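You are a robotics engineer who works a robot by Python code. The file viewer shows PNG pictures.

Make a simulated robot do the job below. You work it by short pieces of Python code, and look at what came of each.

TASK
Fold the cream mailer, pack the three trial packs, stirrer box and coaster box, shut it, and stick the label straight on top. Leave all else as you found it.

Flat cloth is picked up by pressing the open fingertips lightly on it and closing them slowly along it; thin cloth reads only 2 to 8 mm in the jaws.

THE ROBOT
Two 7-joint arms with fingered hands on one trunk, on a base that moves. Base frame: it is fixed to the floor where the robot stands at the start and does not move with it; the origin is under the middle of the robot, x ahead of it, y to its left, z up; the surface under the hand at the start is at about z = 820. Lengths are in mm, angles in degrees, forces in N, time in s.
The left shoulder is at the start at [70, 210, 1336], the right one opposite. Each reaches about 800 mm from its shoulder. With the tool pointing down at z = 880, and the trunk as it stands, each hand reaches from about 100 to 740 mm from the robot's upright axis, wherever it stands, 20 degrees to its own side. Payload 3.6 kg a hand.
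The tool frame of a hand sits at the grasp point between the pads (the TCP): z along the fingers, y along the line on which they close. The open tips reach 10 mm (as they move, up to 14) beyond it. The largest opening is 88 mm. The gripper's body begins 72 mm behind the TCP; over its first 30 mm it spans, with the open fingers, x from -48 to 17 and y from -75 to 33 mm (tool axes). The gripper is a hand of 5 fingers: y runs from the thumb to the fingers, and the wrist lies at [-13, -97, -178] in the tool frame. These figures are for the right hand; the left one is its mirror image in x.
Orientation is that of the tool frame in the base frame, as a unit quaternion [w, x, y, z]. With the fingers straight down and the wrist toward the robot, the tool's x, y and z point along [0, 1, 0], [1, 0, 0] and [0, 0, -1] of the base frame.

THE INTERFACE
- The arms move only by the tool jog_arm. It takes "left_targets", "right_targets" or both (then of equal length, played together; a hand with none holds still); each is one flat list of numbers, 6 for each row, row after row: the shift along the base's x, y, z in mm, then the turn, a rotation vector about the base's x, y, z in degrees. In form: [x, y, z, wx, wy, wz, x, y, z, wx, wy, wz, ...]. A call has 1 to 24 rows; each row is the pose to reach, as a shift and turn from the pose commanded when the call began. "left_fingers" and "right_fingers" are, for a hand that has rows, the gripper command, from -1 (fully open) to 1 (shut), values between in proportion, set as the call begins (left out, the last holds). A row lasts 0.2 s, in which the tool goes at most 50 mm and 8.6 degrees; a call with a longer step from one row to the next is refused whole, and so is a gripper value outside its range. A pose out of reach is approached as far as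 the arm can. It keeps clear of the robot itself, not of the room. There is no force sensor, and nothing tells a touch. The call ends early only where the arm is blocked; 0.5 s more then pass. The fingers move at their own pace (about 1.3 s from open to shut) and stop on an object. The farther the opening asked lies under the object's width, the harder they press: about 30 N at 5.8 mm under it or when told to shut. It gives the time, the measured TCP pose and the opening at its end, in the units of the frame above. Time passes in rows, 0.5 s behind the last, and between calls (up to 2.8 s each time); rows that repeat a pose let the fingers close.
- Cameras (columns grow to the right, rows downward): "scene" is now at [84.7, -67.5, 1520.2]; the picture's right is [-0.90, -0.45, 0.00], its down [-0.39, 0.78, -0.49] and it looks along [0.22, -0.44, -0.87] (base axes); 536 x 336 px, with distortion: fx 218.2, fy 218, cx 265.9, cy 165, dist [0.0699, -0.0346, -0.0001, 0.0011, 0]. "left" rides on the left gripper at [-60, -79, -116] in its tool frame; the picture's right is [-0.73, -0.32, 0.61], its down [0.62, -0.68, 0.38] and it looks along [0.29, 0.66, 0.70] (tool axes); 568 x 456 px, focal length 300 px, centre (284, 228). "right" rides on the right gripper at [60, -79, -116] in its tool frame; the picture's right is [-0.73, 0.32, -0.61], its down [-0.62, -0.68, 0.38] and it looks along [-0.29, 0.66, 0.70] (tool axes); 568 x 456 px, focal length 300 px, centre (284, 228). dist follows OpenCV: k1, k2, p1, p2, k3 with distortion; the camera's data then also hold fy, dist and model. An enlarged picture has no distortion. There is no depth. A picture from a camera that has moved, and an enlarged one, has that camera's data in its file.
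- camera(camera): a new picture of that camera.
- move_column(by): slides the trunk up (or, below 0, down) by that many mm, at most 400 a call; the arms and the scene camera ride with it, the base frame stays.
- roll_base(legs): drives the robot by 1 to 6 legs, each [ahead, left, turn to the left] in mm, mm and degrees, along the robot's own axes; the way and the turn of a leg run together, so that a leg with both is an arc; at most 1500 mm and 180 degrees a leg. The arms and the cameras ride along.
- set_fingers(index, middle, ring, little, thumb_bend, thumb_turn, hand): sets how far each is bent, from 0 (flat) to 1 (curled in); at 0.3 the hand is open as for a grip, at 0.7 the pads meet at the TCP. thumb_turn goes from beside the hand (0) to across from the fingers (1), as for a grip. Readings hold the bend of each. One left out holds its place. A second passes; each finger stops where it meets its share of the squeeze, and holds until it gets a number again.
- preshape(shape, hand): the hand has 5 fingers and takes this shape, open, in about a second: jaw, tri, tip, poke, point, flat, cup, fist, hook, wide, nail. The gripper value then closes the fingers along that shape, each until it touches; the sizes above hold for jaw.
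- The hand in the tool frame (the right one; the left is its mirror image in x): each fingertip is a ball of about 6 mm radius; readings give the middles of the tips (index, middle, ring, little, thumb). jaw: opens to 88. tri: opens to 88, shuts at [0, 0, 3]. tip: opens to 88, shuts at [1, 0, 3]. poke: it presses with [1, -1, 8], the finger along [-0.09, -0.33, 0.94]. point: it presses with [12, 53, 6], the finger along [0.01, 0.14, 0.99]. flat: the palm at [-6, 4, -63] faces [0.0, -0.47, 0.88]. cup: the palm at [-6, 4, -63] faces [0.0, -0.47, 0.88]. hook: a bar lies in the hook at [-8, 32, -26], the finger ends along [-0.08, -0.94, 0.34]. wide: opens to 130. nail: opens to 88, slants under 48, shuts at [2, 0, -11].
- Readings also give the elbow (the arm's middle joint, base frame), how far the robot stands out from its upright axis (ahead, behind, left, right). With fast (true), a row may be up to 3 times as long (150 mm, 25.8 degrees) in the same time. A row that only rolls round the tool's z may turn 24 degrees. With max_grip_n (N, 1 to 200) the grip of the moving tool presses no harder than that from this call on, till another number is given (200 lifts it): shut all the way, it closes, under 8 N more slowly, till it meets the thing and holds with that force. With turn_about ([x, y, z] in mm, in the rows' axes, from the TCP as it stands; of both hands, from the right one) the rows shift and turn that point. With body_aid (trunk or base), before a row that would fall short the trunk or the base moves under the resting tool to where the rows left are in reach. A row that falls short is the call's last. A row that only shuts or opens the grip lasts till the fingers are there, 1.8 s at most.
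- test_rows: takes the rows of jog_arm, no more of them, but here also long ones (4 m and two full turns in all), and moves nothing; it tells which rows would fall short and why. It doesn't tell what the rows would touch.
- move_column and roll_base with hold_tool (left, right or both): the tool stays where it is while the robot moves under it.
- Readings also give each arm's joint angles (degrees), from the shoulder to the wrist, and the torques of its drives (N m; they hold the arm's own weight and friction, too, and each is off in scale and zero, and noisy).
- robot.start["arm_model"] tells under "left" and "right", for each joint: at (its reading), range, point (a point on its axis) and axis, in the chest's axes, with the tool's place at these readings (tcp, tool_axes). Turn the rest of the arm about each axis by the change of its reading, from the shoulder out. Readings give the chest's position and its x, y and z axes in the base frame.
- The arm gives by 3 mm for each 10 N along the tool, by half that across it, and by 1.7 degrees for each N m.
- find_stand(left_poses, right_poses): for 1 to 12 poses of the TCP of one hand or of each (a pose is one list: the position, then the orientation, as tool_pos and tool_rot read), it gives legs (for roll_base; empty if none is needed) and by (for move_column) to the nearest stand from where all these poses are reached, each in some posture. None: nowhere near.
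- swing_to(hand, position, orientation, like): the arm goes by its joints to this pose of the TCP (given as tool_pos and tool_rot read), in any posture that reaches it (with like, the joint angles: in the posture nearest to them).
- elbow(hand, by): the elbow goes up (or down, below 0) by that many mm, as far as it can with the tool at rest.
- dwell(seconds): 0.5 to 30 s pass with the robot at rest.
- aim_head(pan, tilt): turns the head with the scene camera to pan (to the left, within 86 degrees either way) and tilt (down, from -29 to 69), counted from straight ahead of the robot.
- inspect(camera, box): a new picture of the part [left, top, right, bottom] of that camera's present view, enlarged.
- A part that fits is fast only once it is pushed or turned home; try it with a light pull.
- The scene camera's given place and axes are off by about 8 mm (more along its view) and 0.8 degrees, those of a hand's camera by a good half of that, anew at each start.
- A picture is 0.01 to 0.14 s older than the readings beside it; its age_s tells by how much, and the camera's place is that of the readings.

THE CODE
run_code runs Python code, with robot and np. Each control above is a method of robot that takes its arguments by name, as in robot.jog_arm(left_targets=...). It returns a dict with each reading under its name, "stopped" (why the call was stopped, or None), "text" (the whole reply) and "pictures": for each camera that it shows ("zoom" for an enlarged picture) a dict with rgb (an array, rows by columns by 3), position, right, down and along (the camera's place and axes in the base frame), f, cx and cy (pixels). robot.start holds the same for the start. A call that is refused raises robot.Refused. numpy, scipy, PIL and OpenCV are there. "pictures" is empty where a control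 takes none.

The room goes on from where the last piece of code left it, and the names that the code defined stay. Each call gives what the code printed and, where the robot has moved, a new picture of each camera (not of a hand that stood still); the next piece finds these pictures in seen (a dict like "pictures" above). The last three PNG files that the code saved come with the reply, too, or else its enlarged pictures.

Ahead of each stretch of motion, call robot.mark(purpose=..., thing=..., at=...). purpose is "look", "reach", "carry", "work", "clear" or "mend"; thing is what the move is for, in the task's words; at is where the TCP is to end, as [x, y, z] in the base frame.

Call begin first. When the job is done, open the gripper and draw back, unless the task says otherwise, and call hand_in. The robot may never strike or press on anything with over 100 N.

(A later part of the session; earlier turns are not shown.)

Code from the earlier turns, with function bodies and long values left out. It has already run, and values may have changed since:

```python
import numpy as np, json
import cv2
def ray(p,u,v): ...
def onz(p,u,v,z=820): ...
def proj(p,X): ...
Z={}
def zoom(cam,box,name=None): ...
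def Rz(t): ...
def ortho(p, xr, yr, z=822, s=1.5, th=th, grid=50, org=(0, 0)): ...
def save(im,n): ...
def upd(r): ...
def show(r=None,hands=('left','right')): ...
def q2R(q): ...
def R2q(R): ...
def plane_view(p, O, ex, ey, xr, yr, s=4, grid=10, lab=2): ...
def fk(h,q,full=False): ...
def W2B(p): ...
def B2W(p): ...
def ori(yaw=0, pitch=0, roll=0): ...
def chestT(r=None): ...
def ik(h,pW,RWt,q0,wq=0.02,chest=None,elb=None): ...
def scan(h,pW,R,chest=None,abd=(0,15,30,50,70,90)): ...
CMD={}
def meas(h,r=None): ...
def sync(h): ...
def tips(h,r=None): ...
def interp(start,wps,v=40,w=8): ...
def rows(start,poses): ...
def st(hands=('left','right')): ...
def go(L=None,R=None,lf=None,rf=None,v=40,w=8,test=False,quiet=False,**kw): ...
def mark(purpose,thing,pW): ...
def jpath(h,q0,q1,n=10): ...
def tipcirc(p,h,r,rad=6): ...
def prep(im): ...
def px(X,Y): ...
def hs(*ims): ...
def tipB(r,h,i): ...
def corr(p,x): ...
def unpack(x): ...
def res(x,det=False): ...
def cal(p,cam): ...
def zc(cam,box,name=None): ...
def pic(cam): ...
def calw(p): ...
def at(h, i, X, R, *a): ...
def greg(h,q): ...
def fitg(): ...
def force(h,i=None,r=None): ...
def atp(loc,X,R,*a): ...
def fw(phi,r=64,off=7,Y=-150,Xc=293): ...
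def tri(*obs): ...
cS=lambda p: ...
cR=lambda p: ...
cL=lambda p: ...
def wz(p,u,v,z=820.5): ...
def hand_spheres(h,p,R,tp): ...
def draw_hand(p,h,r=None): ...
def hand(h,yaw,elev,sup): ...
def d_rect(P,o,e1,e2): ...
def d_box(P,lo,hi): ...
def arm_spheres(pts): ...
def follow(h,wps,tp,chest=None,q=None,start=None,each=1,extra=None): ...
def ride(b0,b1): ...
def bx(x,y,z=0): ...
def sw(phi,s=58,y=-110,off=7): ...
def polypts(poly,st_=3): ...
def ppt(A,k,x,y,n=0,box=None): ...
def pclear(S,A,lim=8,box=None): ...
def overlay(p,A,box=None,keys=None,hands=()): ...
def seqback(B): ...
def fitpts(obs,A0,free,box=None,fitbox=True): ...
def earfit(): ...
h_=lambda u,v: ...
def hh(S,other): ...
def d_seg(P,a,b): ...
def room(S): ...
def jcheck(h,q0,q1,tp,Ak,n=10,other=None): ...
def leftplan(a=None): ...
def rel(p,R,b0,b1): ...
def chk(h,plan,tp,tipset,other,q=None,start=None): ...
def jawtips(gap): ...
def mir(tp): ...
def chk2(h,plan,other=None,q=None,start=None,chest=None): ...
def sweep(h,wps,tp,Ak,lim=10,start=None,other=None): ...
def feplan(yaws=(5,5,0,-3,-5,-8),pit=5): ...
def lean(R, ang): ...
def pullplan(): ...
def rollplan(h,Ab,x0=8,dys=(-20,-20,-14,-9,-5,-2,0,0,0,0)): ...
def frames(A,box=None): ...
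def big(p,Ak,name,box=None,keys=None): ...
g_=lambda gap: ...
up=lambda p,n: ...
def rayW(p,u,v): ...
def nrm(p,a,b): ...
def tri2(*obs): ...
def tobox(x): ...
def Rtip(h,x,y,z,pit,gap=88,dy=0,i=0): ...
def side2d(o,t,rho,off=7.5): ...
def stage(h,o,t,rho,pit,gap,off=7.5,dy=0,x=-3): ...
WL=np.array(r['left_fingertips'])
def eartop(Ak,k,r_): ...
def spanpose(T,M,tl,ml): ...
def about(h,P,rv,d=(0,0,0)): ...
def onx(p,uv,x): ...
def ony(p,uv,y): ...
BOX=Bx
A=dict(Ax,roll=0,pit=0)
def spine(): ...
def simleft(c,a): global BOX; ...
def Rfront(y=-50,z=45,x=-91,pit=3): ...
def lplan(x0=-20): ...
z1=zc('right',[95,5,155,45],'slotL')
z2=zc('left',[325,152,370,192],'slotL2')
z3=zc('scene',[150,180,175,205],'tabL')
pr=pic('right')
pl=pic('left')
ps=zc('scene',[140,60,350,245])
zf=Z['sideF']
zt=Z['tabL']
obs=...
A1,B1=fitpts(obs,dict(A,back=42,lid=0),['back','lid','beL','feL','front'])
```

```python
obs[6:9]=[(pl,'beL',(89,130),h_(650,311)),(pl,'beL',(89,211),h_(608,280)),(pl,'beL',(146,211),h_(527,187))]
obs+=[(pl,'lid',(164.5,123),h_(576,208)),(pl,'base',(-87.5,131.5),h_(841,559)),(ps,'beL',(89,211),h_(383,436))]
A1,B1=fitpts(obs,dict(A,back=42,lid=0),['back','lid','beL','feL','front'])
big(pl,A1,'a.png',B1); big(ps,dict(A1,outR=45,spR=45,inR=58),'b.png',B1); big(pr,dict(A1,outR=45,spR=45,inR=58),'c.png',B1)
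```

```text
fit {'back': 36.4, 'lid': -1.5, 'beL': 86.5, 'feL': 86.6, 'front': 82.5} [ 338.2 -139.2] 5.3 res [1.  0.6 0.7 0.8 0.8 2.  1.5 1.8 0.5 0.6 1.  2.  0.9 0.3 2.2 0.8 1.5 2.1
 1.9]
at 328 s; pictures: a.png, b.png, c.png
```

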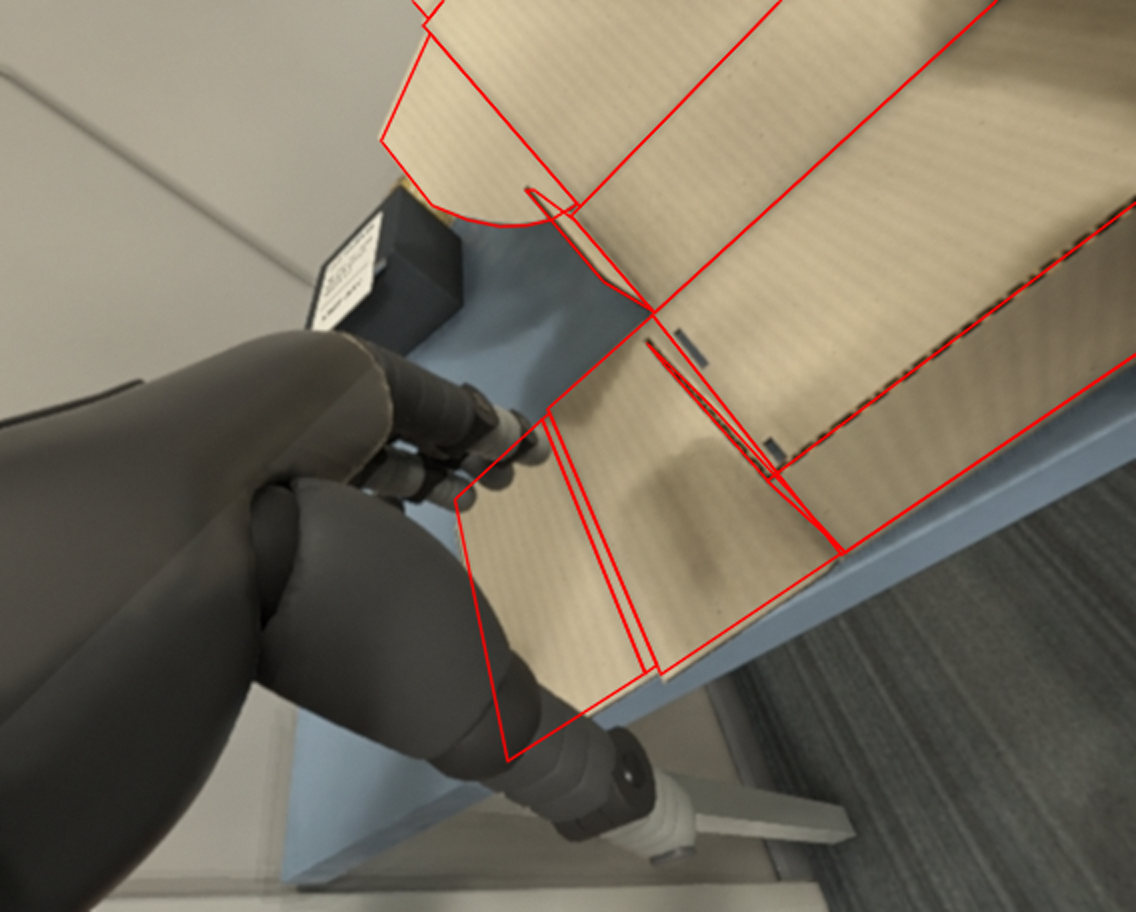

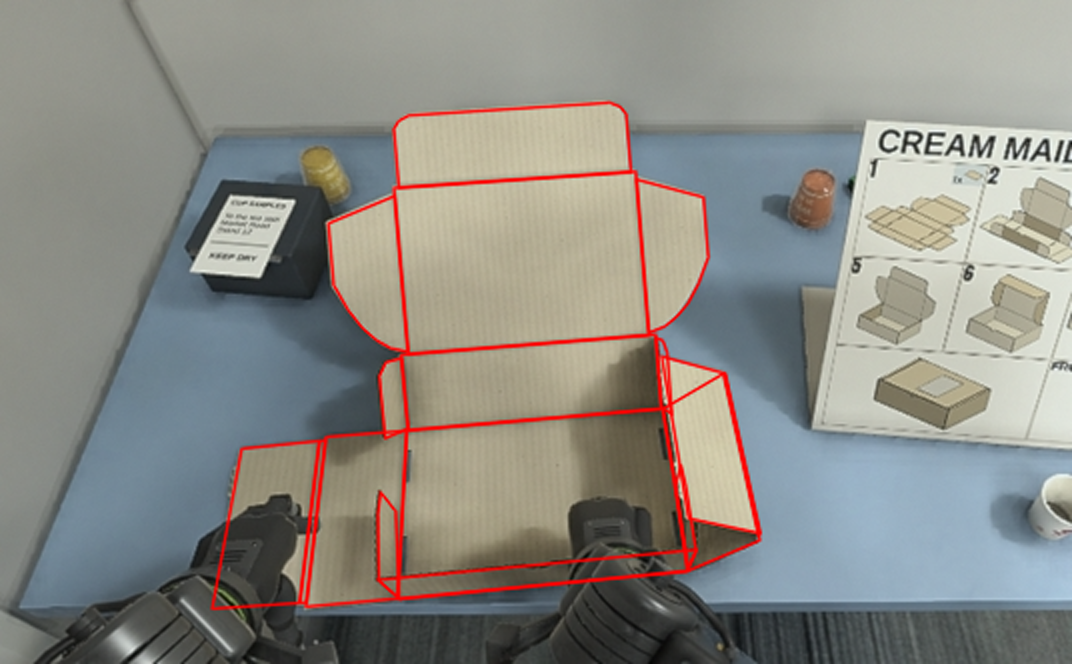

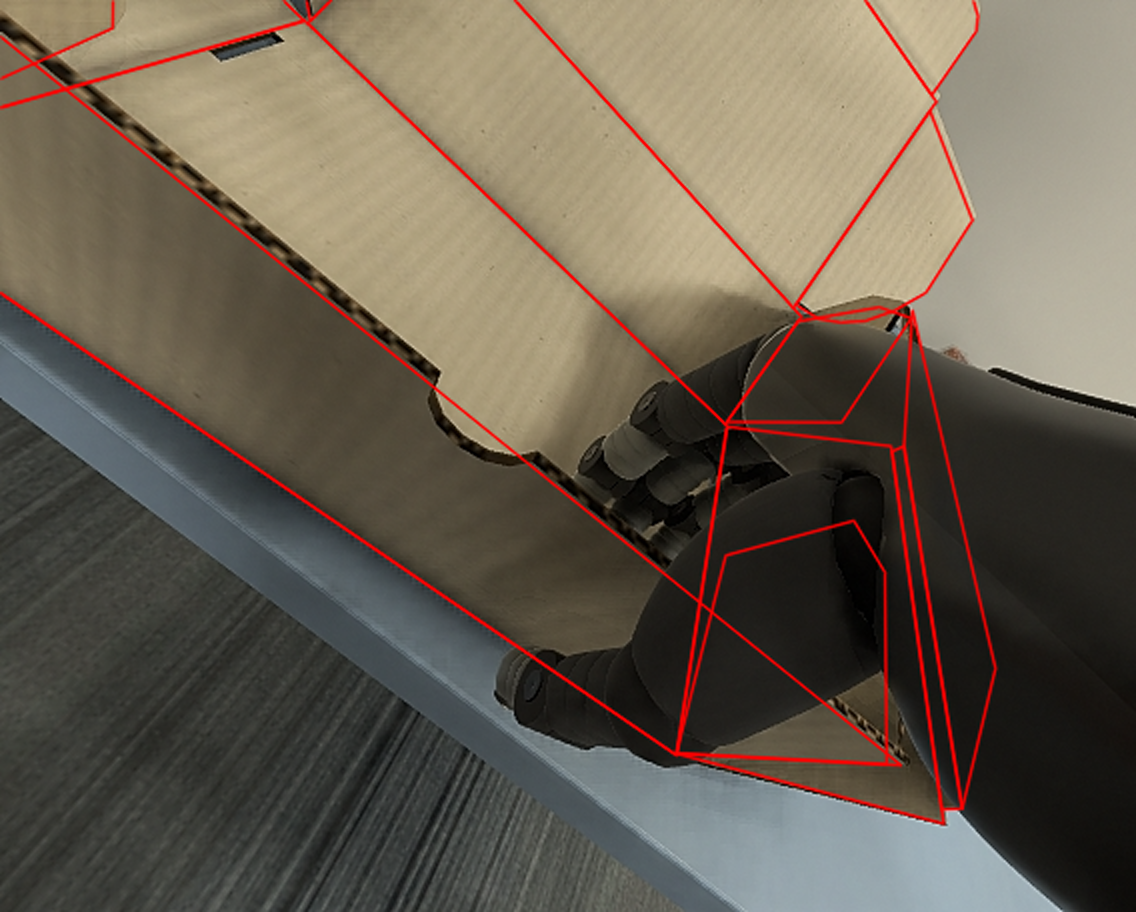

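```python
BOX.update(B1);A.update(A1);A.update(outR=45,spR=45,inR=58,feR=88,beR=90);a=BOX['a']
def earpull(b,r_,off,pit,yw=-3):
    Ak=dict(A,back=b,lid=-1.5+4*(b-36)/52,front=88);X=ppt(Ak,'beL',161-3*r_/57+off,130+r_,0)
    return (X,ori(a+yw,pit),Ak,1)
pp=[earpull(36.4,51,16,-3)]+[earpull(b,r_,5.5,pt) for b,r_,pt in ((36.4,51,-3),(48,51,-3),(60,52,-3),(72,54,-4),(81,56,-4),(88,58,-3))]
pre=(pp[0][0]+[-8,0,34],ori(a-3,0),A,1)
q,w=chk('left',[pre]+pp,WL,WL,'right')
print([tobox(x[0]).round(1) for x in pp]);print([tobox(p+R@WL[4]).round() for p,R in w])
sweep('left',w[:2],WL,A,lim=8,other='right')
```

```text
0 [373.  -7. 938.] [ 13  31 -29 108  11 -73  38] e0 elb [  29.  154. 1077.] {} ({}, (129, 'cam', 'cam'))
1 [381.  -7. 908.] [ 15  29 -31 100  12 -70  37] e0 elb [  38.  144. 1075.] {} ({}, (124, 'cam', 'palm'))
2 [372.  -8. 901.] [ 13  29 -31 101  12 -69  37] e0 elb [  30.  146. 1073.] {} ({'beL': (-1, 'mi_t')}, (117, 'cam', 'palm'))
3 [355.  -9. 906.] [ 11  30 -30 106  11 -71  39] e0 elb [  17.  152. 1072.] {} ({'beL': (-1, 'mi_t')}, (107, 'cam', 'cam'))
4 [335. -11. 907.] [  7  31 -30 110  10 -72  40] e0 elb [   2.  158. 1071.] {} ({'beL': (-1, 'mi_t')}, (90, 'cam', 'cam'))
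5 [314. -13. 906.] [  4  32 -30 113   9 -73  41] e0 elb [ -11.  162. 1071.] {} ({'beL': (-1, 'mi_t')}, (75, 'cam', 'cam'))
6 [298. -14. 900.] [  2  33 -30 115   7 -73  43] e0 elb [ -24.  165. 1071.] {} ({'beL': (-1, 'mi_t')}, (61, 'cam', 'cam'))
7 [286. -15. 893.] [ -1  33 -31 116   5 -71  44] e0 elb [ -37.  167. 1071.] {} ({'beL': (-1, 'mi_t')}, (47, 'cam', 'cam'))
[array([127.2, 133.1,  91.7]), array([118.7, 133.1,  85.5]), array([100.7, 133.1,  90. ]), array([ 80.7, 133.2,  91.2]), array([ 59.8, 133.3,  88.3]), array([ 44.2, 133.4,  83.1]), array([ 32.3, 133.5,  77.1])]
[array([-24., 134., 130.]), array([-15., 133., 103.]), array([-24., 133.,  97.]), array([-42., 133., 101.]), array([-62., 133., 103.]), array([-83., 133., 102.]), array([-98., 133.,  97.]), array([-110.,  133.,   89.])]
at 328 s; pictures: none, as the robot has not moved
```

```python
mark('mend','cream mailer: back wall, by its left ear',w[1][0])
upd(robot.preshape(shape='wide',hand='left'))
pR=tobox(CMD['right'][0]);print(pR)
go(L=[w[0],(*w[1],15)],R=[(bx(-92.5,pR[1],45),None,2)],rf=1)
print(force('right'),tobox(meas('right')[0]))
print([tobox(t).round(1) for t in tips('left')])
pl=pic('left'); big(pl,A,'a.png',keys=['beL','back','base','feL','front'])
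z=zc('scene',[185,155,305,240]); save(overlay(z,A),'b.png')
```

```text
[-91.25643213 -43.74788332  45.        ]
t 331.2 stopped None
left W [379.8  -8.8 907.5] off [-1.  -1.9 -0.2] [-0.1  0.2 -0.1] w 130.1 wide q [ 15  30 -31 102  13 -70  38] elb [  36.  147. 1078.]
right W [ 249.9 -191.2  866.8] off [-0.2  0.1 -0.5] [ 0.3  0.  -0.2] w 0.0 jaw q [  1  11 -52 105 -23 -71  52] elb [ -32. -448. 1033.]
(array([-1.9, -0.4,  4.4]), array([-2.5, -1.3, -1.1, -0.6, -1.6,  0.6, -2. ])) [-92.6874347  -43.60443112  44.5       ]
[array([123.8, 117.5,  93.4]), array([125.1, 131.9,  93.1]), array([127.1, 145. ,  95.4]), array([122.5, 160.3, 113.6]), array([-16.4, 130.9, 102. ])]
at 331 s; pictures: scene, right, left, a.png, b.png
```

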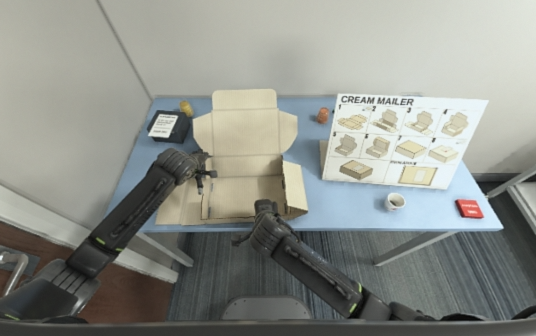

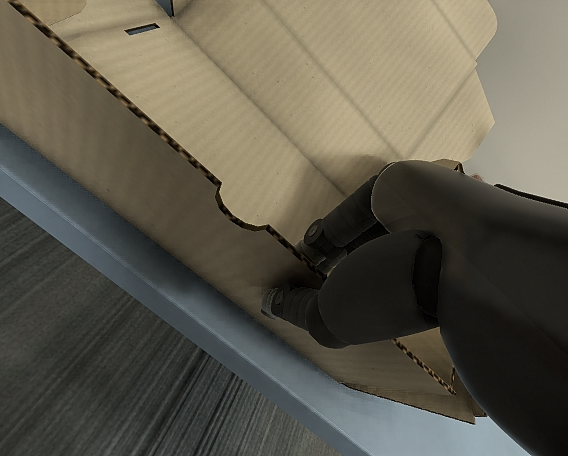

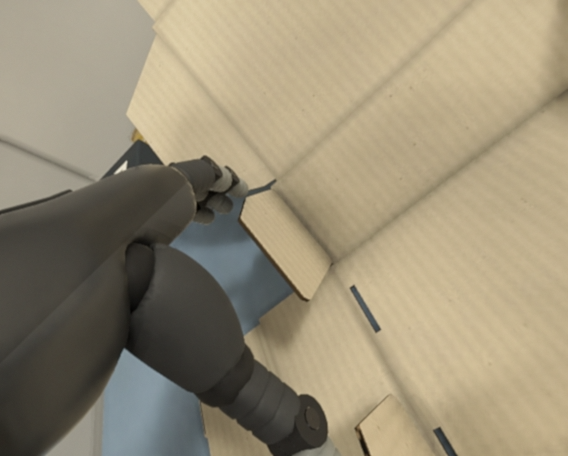

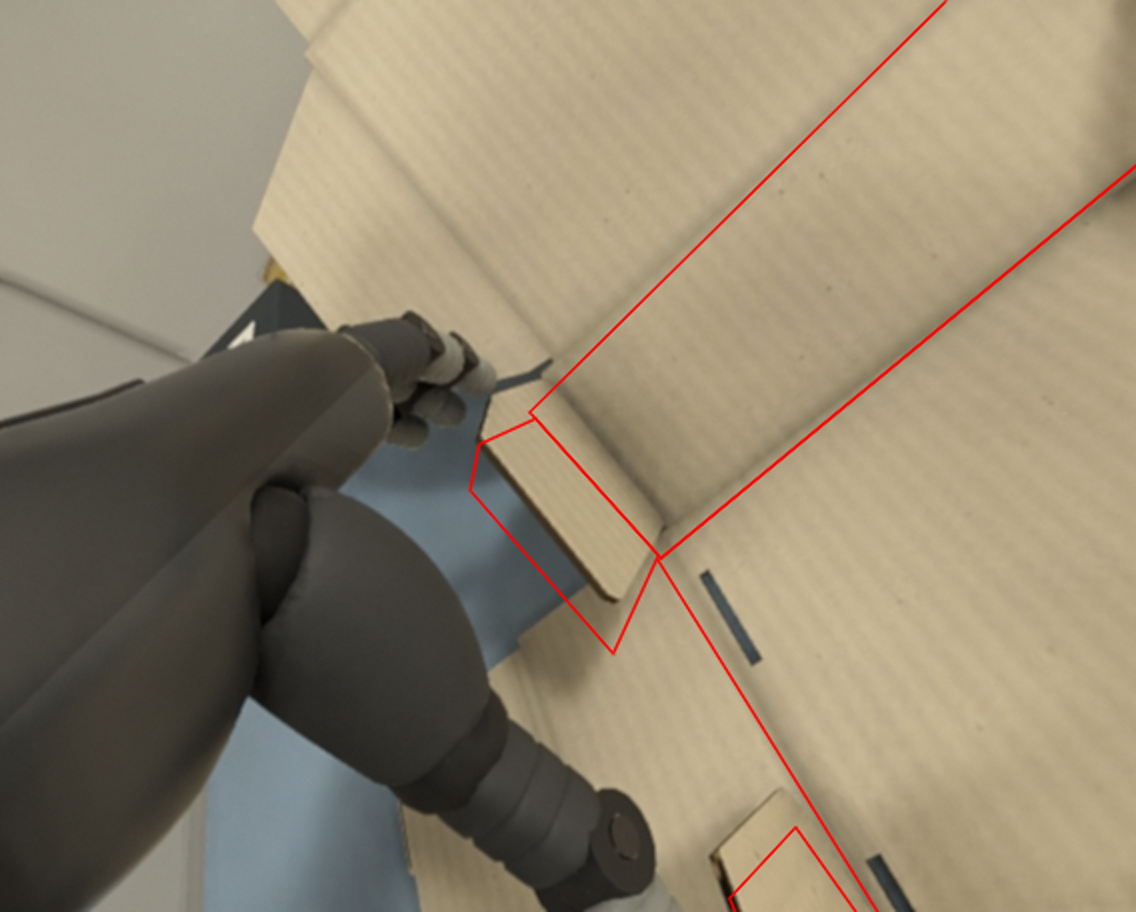

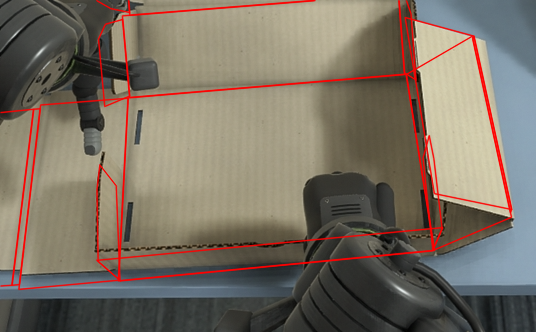

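```python
pr=pic('right');ps=z
obs=[(pl,'base',(45,127),h_(731,618)),(pl,'base',(87.5,131),h_(666,527)),(pl,'beL',(89,211),h_(616,598)),(pl,'beL',(146,211),h_(482,435)),(pl,'beL',(161,130),h_(543,377)),(pl,'lid',(333,123),h_(308,56)),(pl,'feL',(-146,211),h_(716,855)),(pl,'feL',(-89,211),h_(779,789)),
 (pr,'base',(45,127),(142,29)),(pr,'front',(-164.5,-130),(455,393)),(pr,'front',(-164.5,130),(10,3)),(ps,'base',(45,127),(138,127)),(ps,'base',(-45,127),(129,222)),(ps,'base',(-45,-127),(425,208)),(ps,'front',(-164.5,130),(97,250)),(ps,'front',(-164.5,-130),(444,238))]
A1,B1=fitpts(obs,dict(A,dz=0,pit=0,roll=0),['back','lid','beL','feL','front','dz','pit','roll'])
big(pl,A1,'a.png',B1); big(ps,A1,'b.png',B1); big(pr,A1,'c.png',B1)
```

```text
fit {'back': 25.0, 'lid': -12.0, 'beL': 91.2, 'feL': 68.5, 'front': 103.4, 'dz': 15.4, 'pit': -14.0, 'roll': 3.9} [ 335. -149.] 1.4 res [ 3.7  5.   2.3  3.5  5.3  0.5  5.4  6.2  5.4 10.4 27.4  5.8 10.3  6.1
  9.2  7.9]
at 331 s; pictures: a.png, b.png, c.png
```

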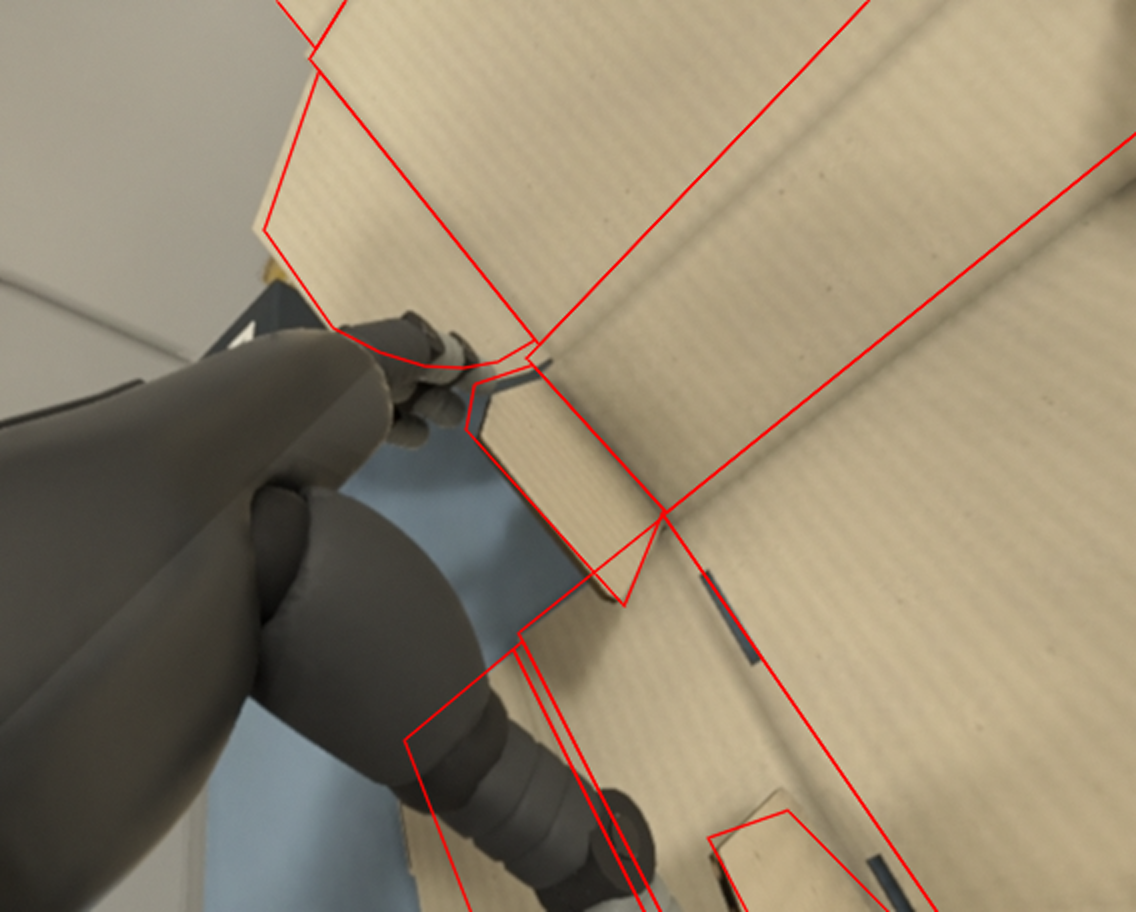

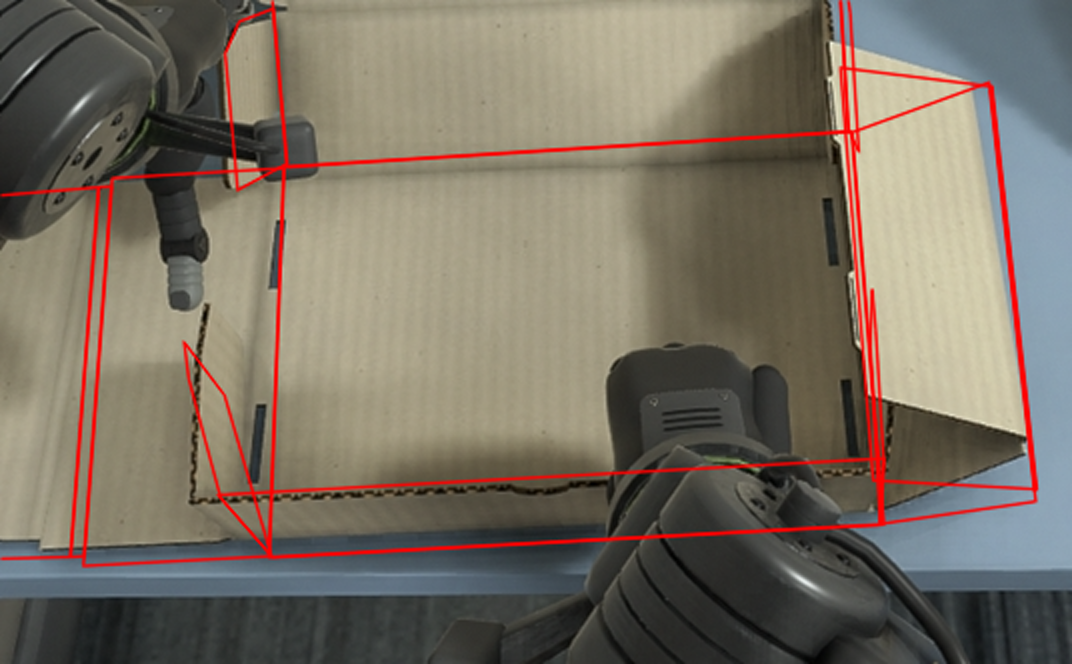

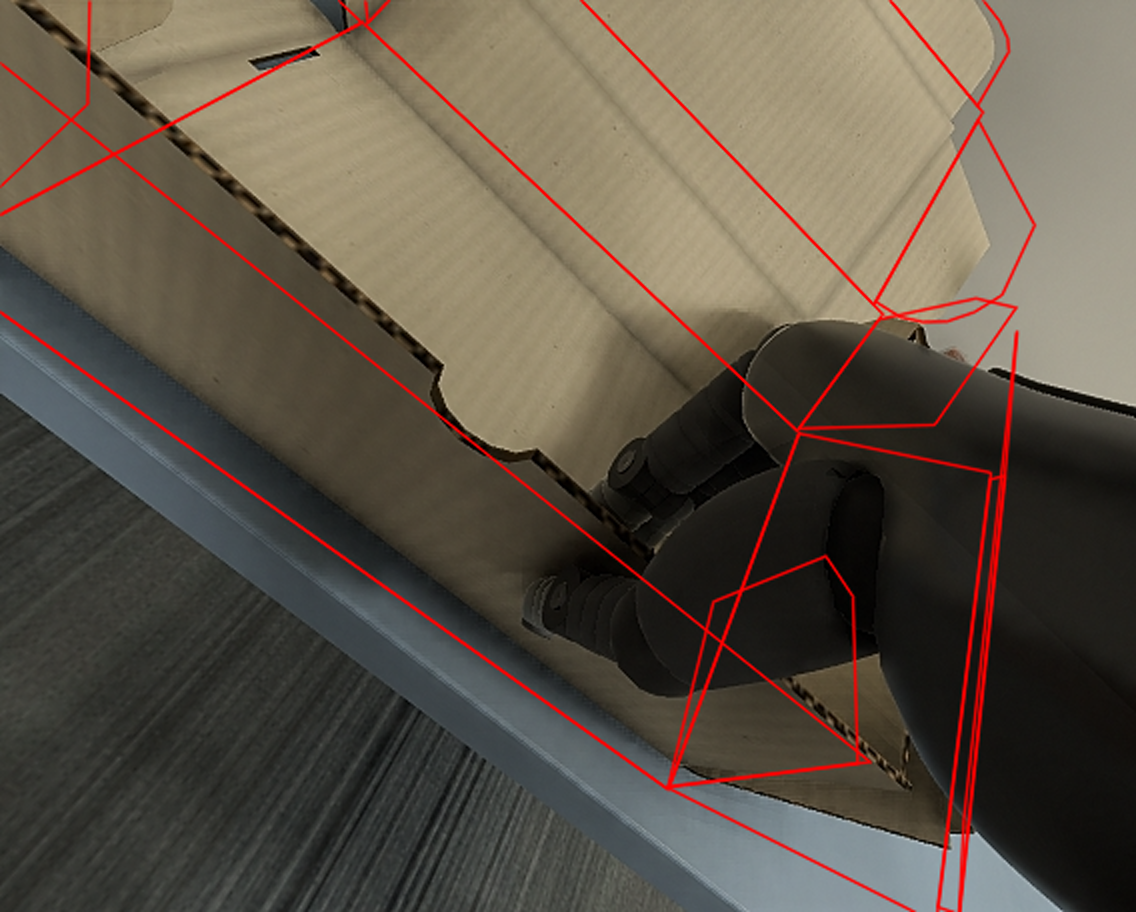

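```python
obs2=[o for i,o in enumerate(obs) if i!=10]+[(pr,'lid',(333,-123),h_(951,125)),(pr,'base',(-87.5,-131.5),h_(680,765)),(ps,'base',(45,-127),h_(830,232)),(ps,'base',(-87.5,-131.5),h_(876,514))]
A1,B1=fitpts(obs2,dict(A,dz=0,pit=0,roll=0),['back','lid','beL','feL','front','dz','pit','roll'])
big(pl,A1,'a.png',B1); big(ps,A1,'b.png',B1); big(pr,A1,'c.png',B1)
```

```text
fit {'back': 34.8, 'lid': -2.7, 'beL': 88.0, 'feL': 84.6, 'front': 82.2, 'dz': 3.8, 'pit': -1.1, 'roll': 0.1} [ 339.9 -144. ] 2.4 res [1.3 1.9 0.7 0.6 0.9 2.4 0.5 1.1 0.5 1.3 0.2 0.7 0.4 0.6 2.6 3.  2.2 0.9
 2.1]
at 331 s; pictures: a.png, b.png, c.png
```

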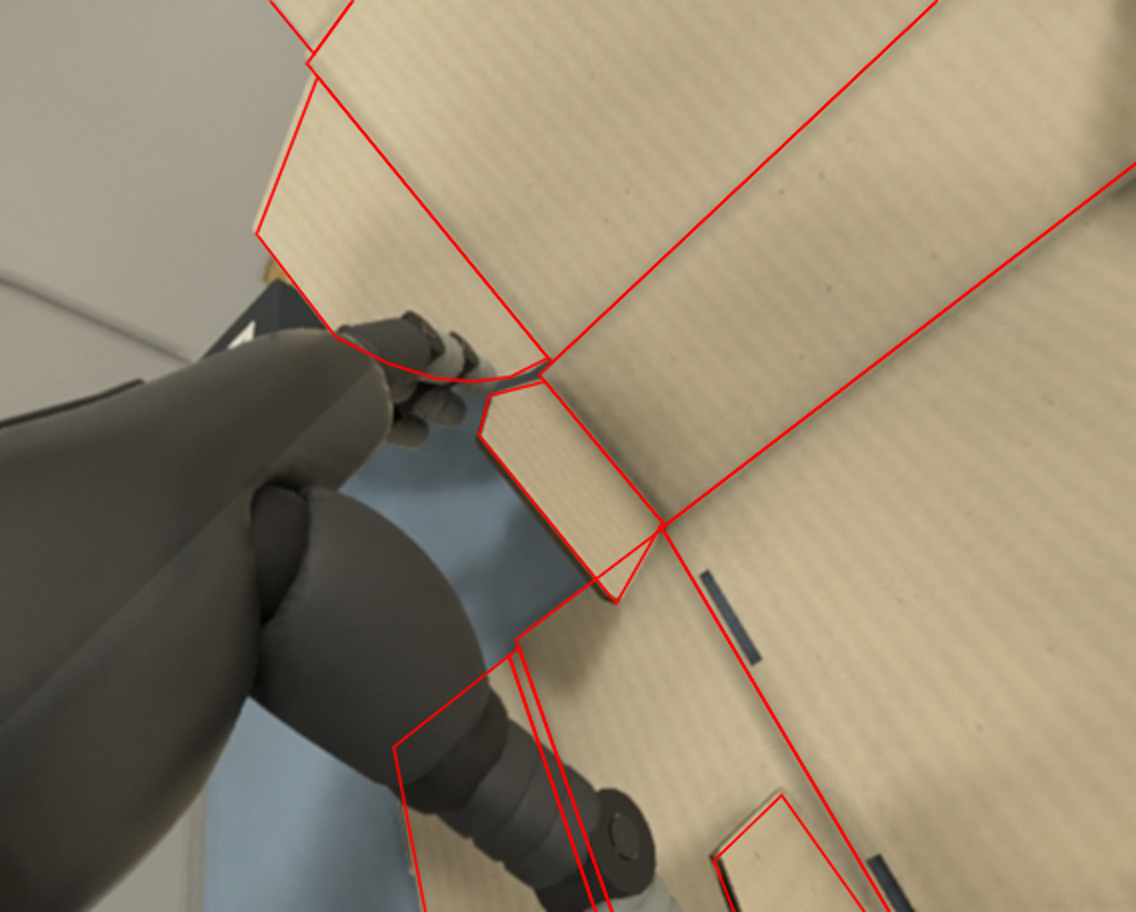

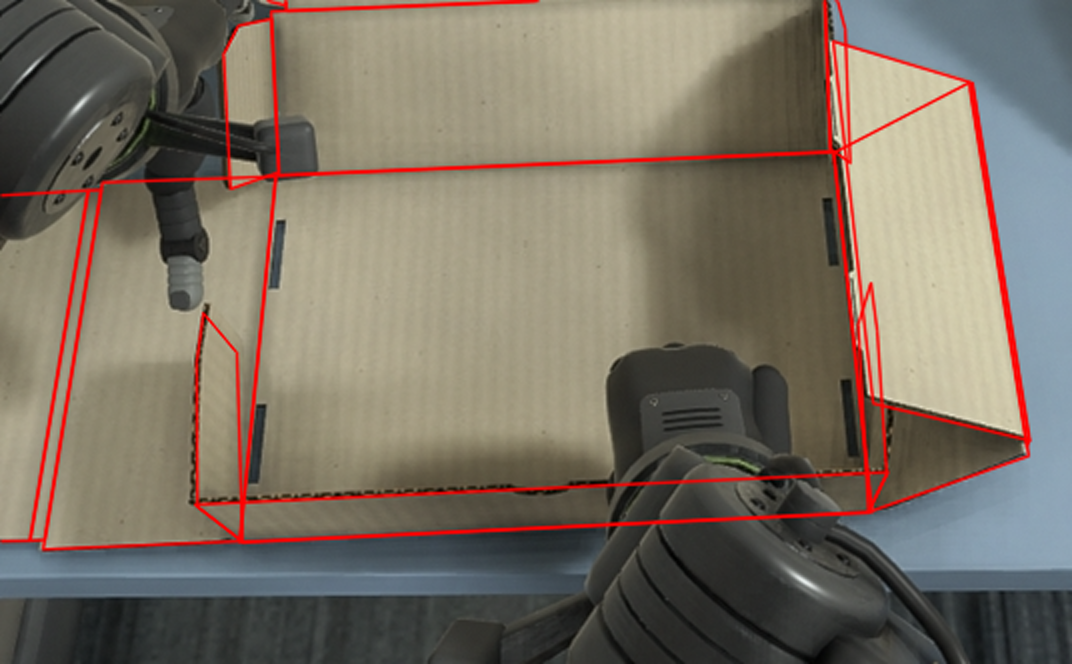

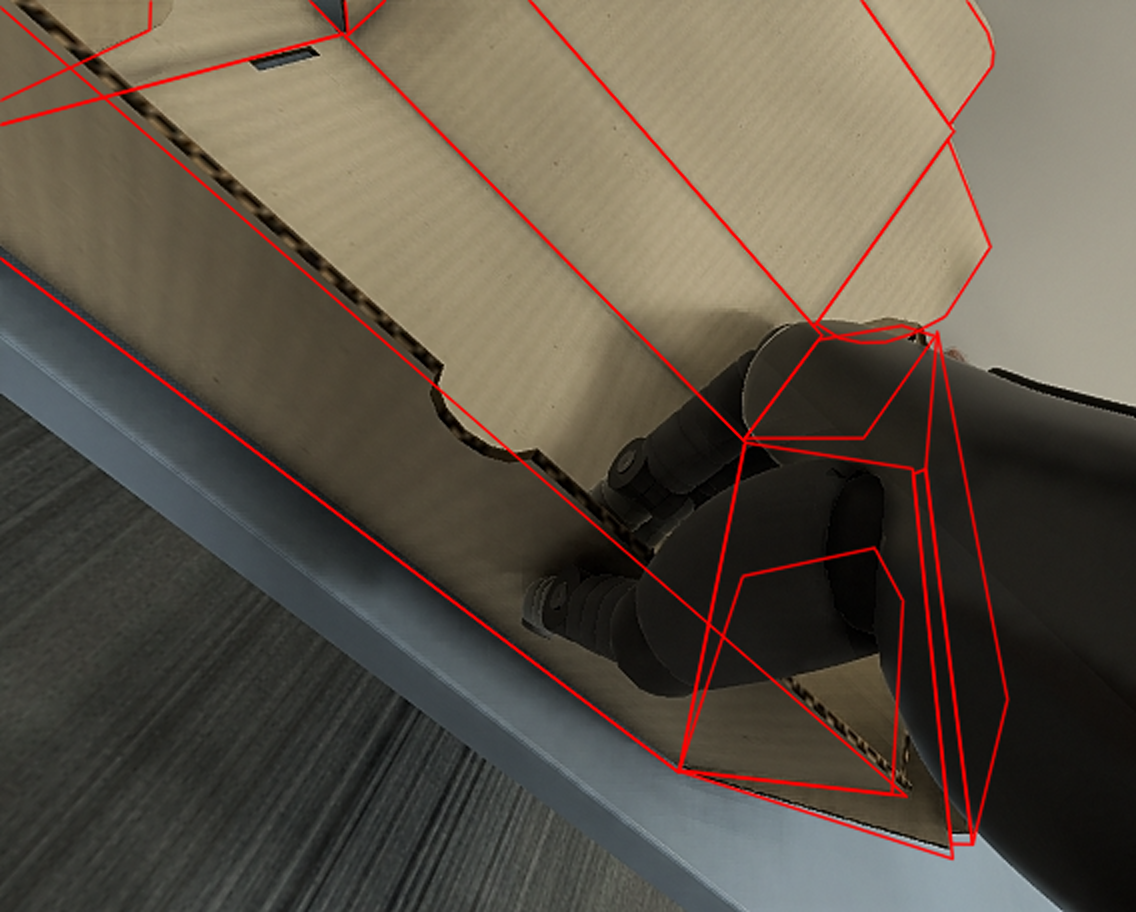

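```python
BOX.update(B1);A.update(A1);A.update(dz=2,pit=0,roll=0,beL=87.5);a=BOX['a']
print([tobox(t).round(1) for t in tips('left')])
def earpull(b,r_,off,pit,yw=-1):
    Ak=dict(A,back=b,lid=-2.5+4*(b-36)/52,front=88);X=ppt(Ak,'beL',161-3*r_/57+off,130+r_,0)+[0,1.2,0]
    return (X,ori(a+yw,pit),Ak,1)
pp=[earpull(35,51,11,-3)]+[earpull(b,r_,5.5,pt) for b,r_,pt in ((35,51,-3),(48,51,-3),(60,52,-3),(72,54,-4),(81,56,-4),(87,58,-3))]
w=[atp(WL[1],X,R) for X,R,_,_ in pp]
print([tobox(x[0]).round(1) for x in pp])
mark('mend','cream mailer: back wall, by its left ear',w[-1][0])
go(L=[(*w[0],8),(*w[1],6),(*w[2],9),(*w[3],10)])
print([tobox(t).round(1) for t in tips('left')])
pl=pic('left'); big(pl,pp[3][2],'a.png',keys=['beL','back','base','feL','front'])
z=zc('scene',[185,135,315,240]); save(overlay(z,pp[3][2],keys=['back','lid','base','beR']),'b.png')
```

```text
[array([116.1, 128.5,  93.4]), array([116.8, 142.9,  93.1]), array([118.1, 156.1,  95.4]), array([112.7, 171.2, 113.6]), array([-24.5, 134.8, 102. ])]
[array([125.3, 133.4,  89.9]), array([120.8, 133.4,  86.7]), array([100.8, 133.4,  92. ]), array([ 80.7, 133.5,  93.2]), array([ 59.8, 133.6,  90.3]), array([ 44.2, 133.6,  85.1]), array([ 33.7, 133.7,  80.1])]
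t 333.6 stopped None
left W [342.5 -20.1 908.6] off [-0.6 -1.9 -0.6] [-0.3  0.2 -0.1] w 130.1 wide q [  9  32 -32 109  11 -72  40] elb [  14.  152. 1075.]
right W [ 249.8 -191.2  866.8] off [-0.3  0.1 -0.5] [ 0.3  0.  -0.2] w 0.0 jaw q [  1  11 -52 105 -23 -71  52] elb [ -32. -448. 1033.]
[array([ 78.3, 117.9,  94.5]), array([ 79.2, 132.3,  94.2]), array([ 80.7, 145.5,  96.4]), array([ 75.5, 160.6, 114.6]), array([-62.2, 126.2, 103.1])]
at 334 s; pictures: scene, left, a.png, b.png
```

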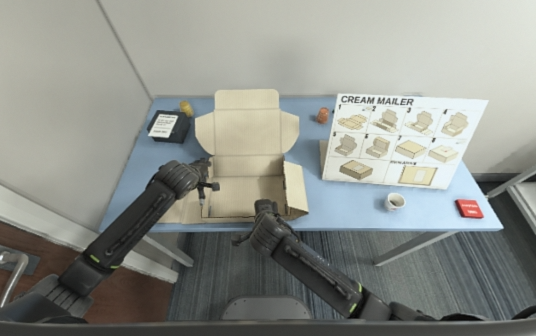

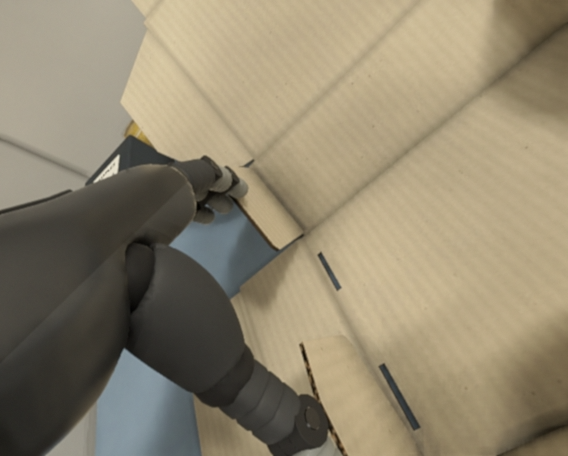

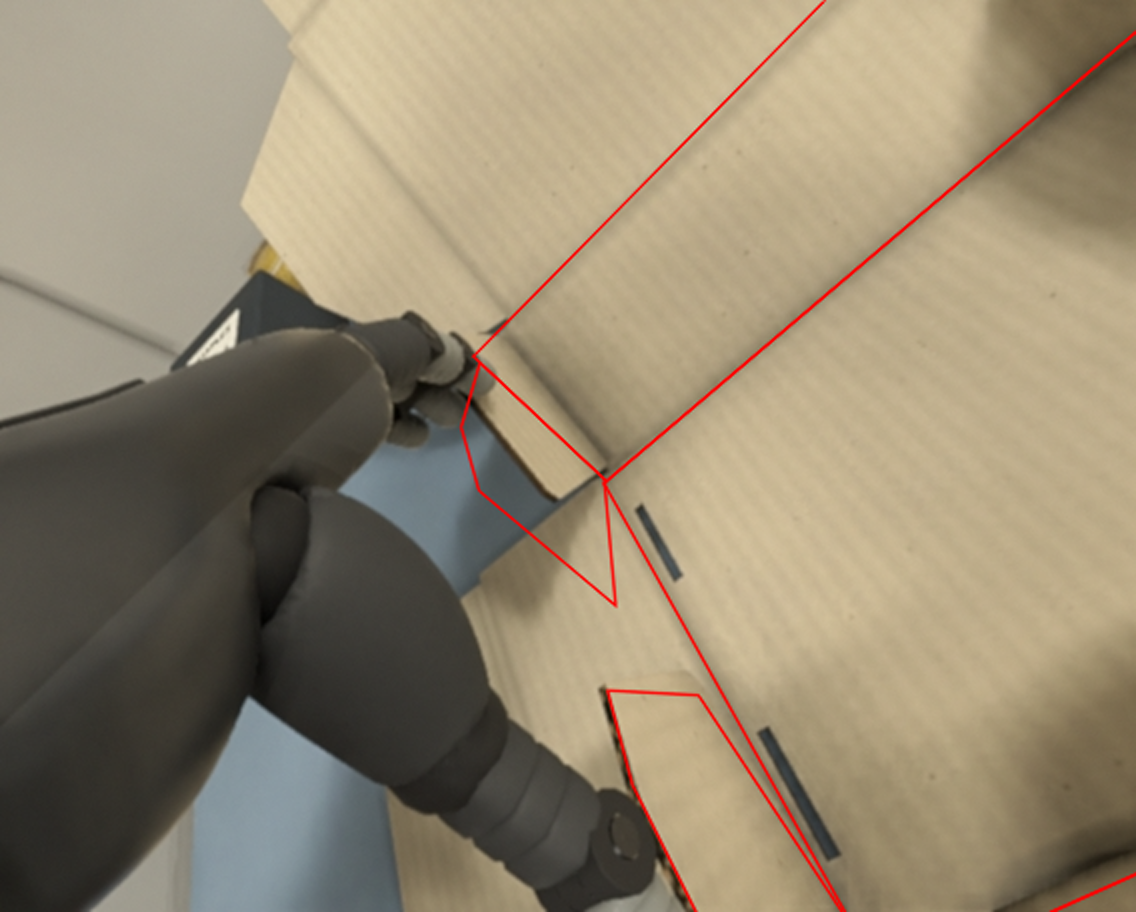

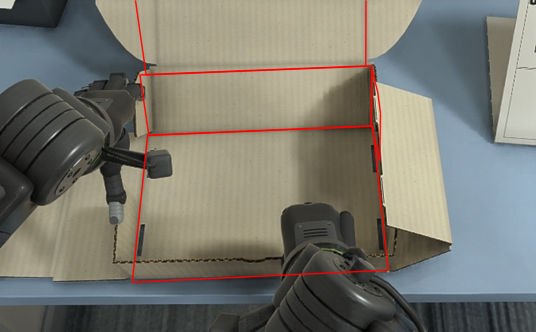

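```python
obs=[(pl,'base',(45,127),h_(659,542)),(pl,'base',(-45,127),h_(798,793)),(pl,'base',(87.5,131),h_(606,471)),(pl,'beL',(89,211),h_(555,497)),(pl,'lid',(333,123),h_(290,44)),(pl,'lid',(164.5,123),h_(507,320)),(pl,'feL',(-146,211),h_(605,688))]
A1,B1=fitpts(obs,A,['back','lid','beL','feL'],fitbox=False)
A.update(A1)
def pullplan2(n=7,b1=88,e1=101,y0=-78,y1=-76):
    out=[];b0=A['back'];e0=100
    for u in np.linspace(0,1,n):
        Ak=dict(A,back=b0+(b1-b0)*u,beL=e0+(e1-e0)*u,lid=-2.5+4*u)
        R=lean(ori(a+y0+(y1-y0)*u,0),2+24*u);X=ppt(Ak,'beL',87.5+42,130+58,0)
        out.append((X-R@np.array([0,0,2.]),R,Ak,2))
    return out
pp=pullplan2()
g0=ppt(A,'beL',87.5+42,130+58,0)-pp[0][1]@[0,0,2.]
lw=[(CMD['left'][0]+[0,0,32],CMD['left'][1]),(g0+[-6,0,58],pp[0][1]),(g0,pp[0][1])]
q=follow('left',lw,mir(jawtips(40)),extra=lambda k,S:(pclear(S,A),hh(S,'right')))
sweep('left',lw,mir(jawtips(50)),A,lim=8,other='right')
q=chk2('left',pp,'right',q=q,start=lw[-1])
```

```text
fit {'back': 33.6, 'lid': 2.2, 'beL': 93.9, 'feL': 87.5} [ 339.9 -144.1] 2.3 res [4.4 1.5 4.2 0.5 9.5 7.  3. ]
0 [343. -18. 941.] [ 11  32 -30 113  13 -78  40] e0 elb [  20.  160. 1077.] {} ({}, (112, 'cam', 'cam'))
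1 [419. -14. 955.] [ 37  34 -37  77  76 -71 -60] e0 elb [ 120.  166. 1137.] {} ({}, (184, 'ix_p', 'ix_p'))
2 [425. -14. 897.] [ 36  29 -38  65  76 -66 -69] e0 elb [ 125.  143. 1124.] {} ({}, (182, 'ix_p', 'ix_p'))
0 0 [426. -20. 896.] [ 36  29 -38  65  76 -66 -69] e0 elb [ 126.  140. 1124.] {} ({'beL': (0, 'ix_t')}, (172, 'li_t', 'ix_p'))
1 0 [414. -21. 896.] [ 32  32 -37  73  74 -62 -67] e0 elb [ 105.  154. 1116.] {} ({'beL': (0, 'ix_t')}, (165, 'li_t', 'ix_p'))
2 0 [403. -22. 894.] [ 27  34 -36  79  72 -57 -66] e0 elb [  85.  165. 1109.] {} ({'beL': (0, 'ix_t')}, (158, 'li_t', 'ix_p'))
3 0 [393. -22. 890.] [ 23  36 -36  84  70 -53 -66] e0 elb [  65.  174. 1104.] {} ({'beL': (1, 'ix_t')}, (150, 'ix_p', 'ix_p'))
4 0 [383. -23. 884.] [ 18  37 -35  88  68 -48 -66] e0 elb [  47.  180. 1100.] {} ({'beL': (1, 'ix_t')}, (140, 'ix_p', 'ix_p'))
5 0 [374. -23. 878.] [ 14  38 -34  90  66 -42 -67] e0 elb [  30.  184. 1095.] {'table': 43} ({'beL': (1, 'ix_t')}, (132, 'ix_p', 'ix_p'))
6 0 [366. -24. 869.] [ 11  38 -34  92  64 -37 -70] e0 elb [  14.  185. 1092.] {'table': 34} ({'beL': (1, 'ix_t')}, (126, 'ix_p', 'ix_p'))
at 334 s; pictures: none, as the robot has not moved
```

```python
mark('mend','cream mailer: back wall, by its left ear',lw[-1][0])
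go(L=[(*lw[0],20),lw[1],(lw[1][0]*.55+lw[2][0]*.45,lw[2][1],20)],lf=0.3)
print([tobox(t).round(1) for t in tips('left')])
pl=pic('left'); big(pl,A,'a.png')
```

```text
t 337.7 stopped None
left W [421.4 -16.1 928.3] off [-0.3 -1.7 -0.5] [-0.1 -0.  -0. ] w 45.6 wide q [ 37  34 -41  73  79 -66 -63] elb [ 120.  162. 1138.]
right W [ 249.9 -191.   866.8] off [-0.1  0.3 -0.5] [ 0.3  0.  -0.2] w 0.0 jaw q [  1  11 -52 105 -23 -71  52] elb [ -33. -451. 1029.]
[array([ 87.4,  95.7, 103.6]), array([102.9,  98.1, 103.7]), array([115.2, 101.4, 107.2]), array([128.5, 101.8, 116.9]), array([ 80.9, 152.3, 102.8])]
at 338 s; pictures: scene, left, a.png
```

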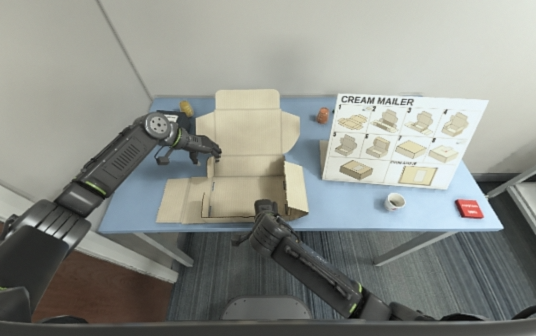

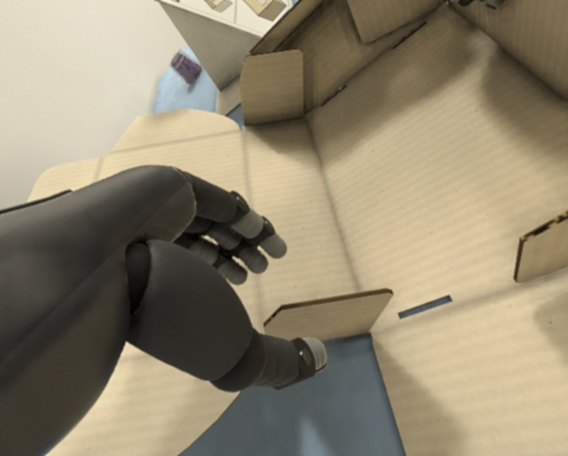

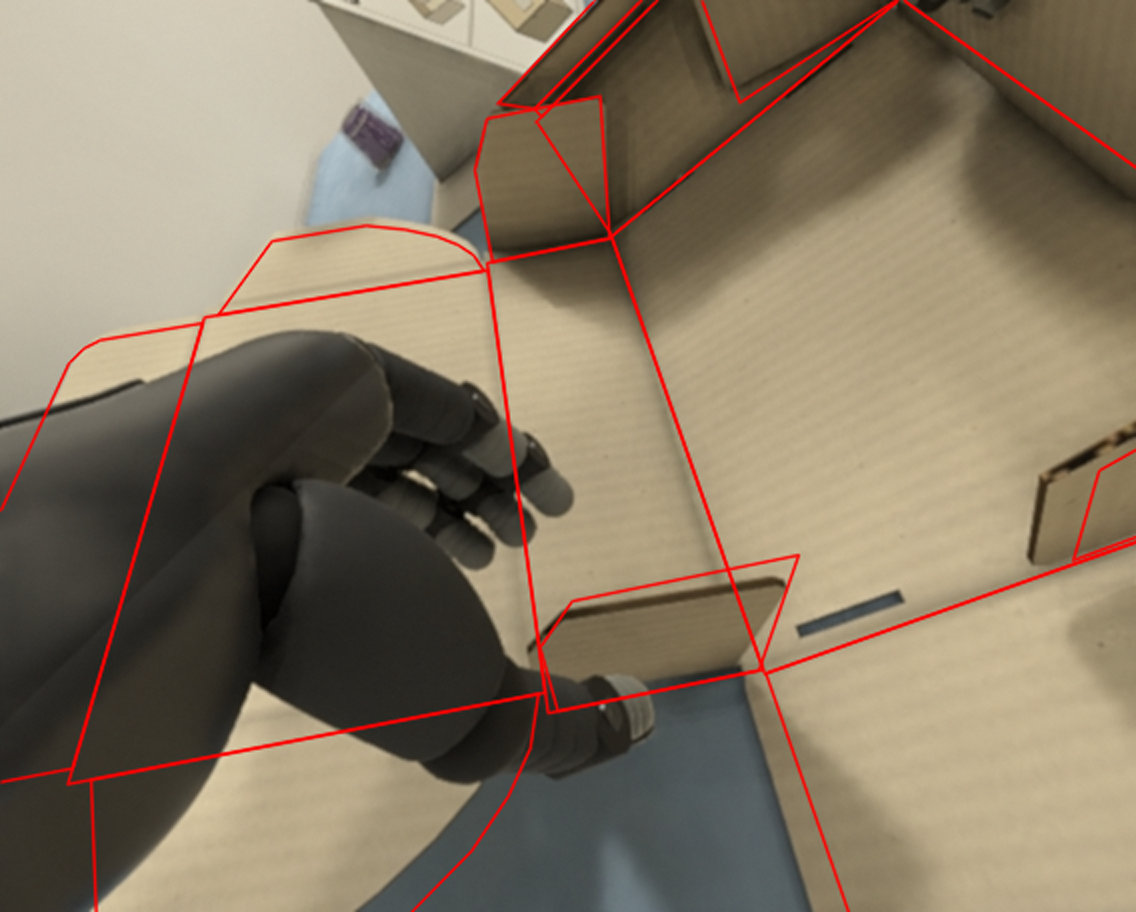

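```python
ps=zc('scene',[185,155,305,240])
obs=[(pl,'base',(87.5,131.5),h_(743,668)),(pl,'base',(45,127),h_(850,614)),(pl,'beL',(89,211),h_(783,582)),(pl,'beL',(146,211),h_(566,610)),(pl,'beL',(158,187),h_(531,650)),(pl,'feL',(-146,211),h_(1043,477)),(pl,'feL',(-89,211),h_(1032,562)),(pl,'base',(87.5,-131.5),h_(608,235)),(pl,'back',(164.5,-130),h_(490,250)),(pl,'base',(45,-127),h_(668,189))]
A1,B1=fitpts(obs,A,['back','beL','feL','front','dz','roll','pit'])
big(pl,A1,'a.png',B1);big(ps,A1,'b.png',B1)
```

```text
fit {'back': 38.5, 'beL': 88.9, 'feL': 86.5, 'front': 79.5, 'dz': -1.1, 'roll': 0.1, 'pit': 2.7} [ 344.2 -146.1] 0.6 res [0.8 0.6 1.3 1.  0.5 0.1 0.2 1.7 1.8 0.4]
at 338 s; pictures: a.png, b.png
```

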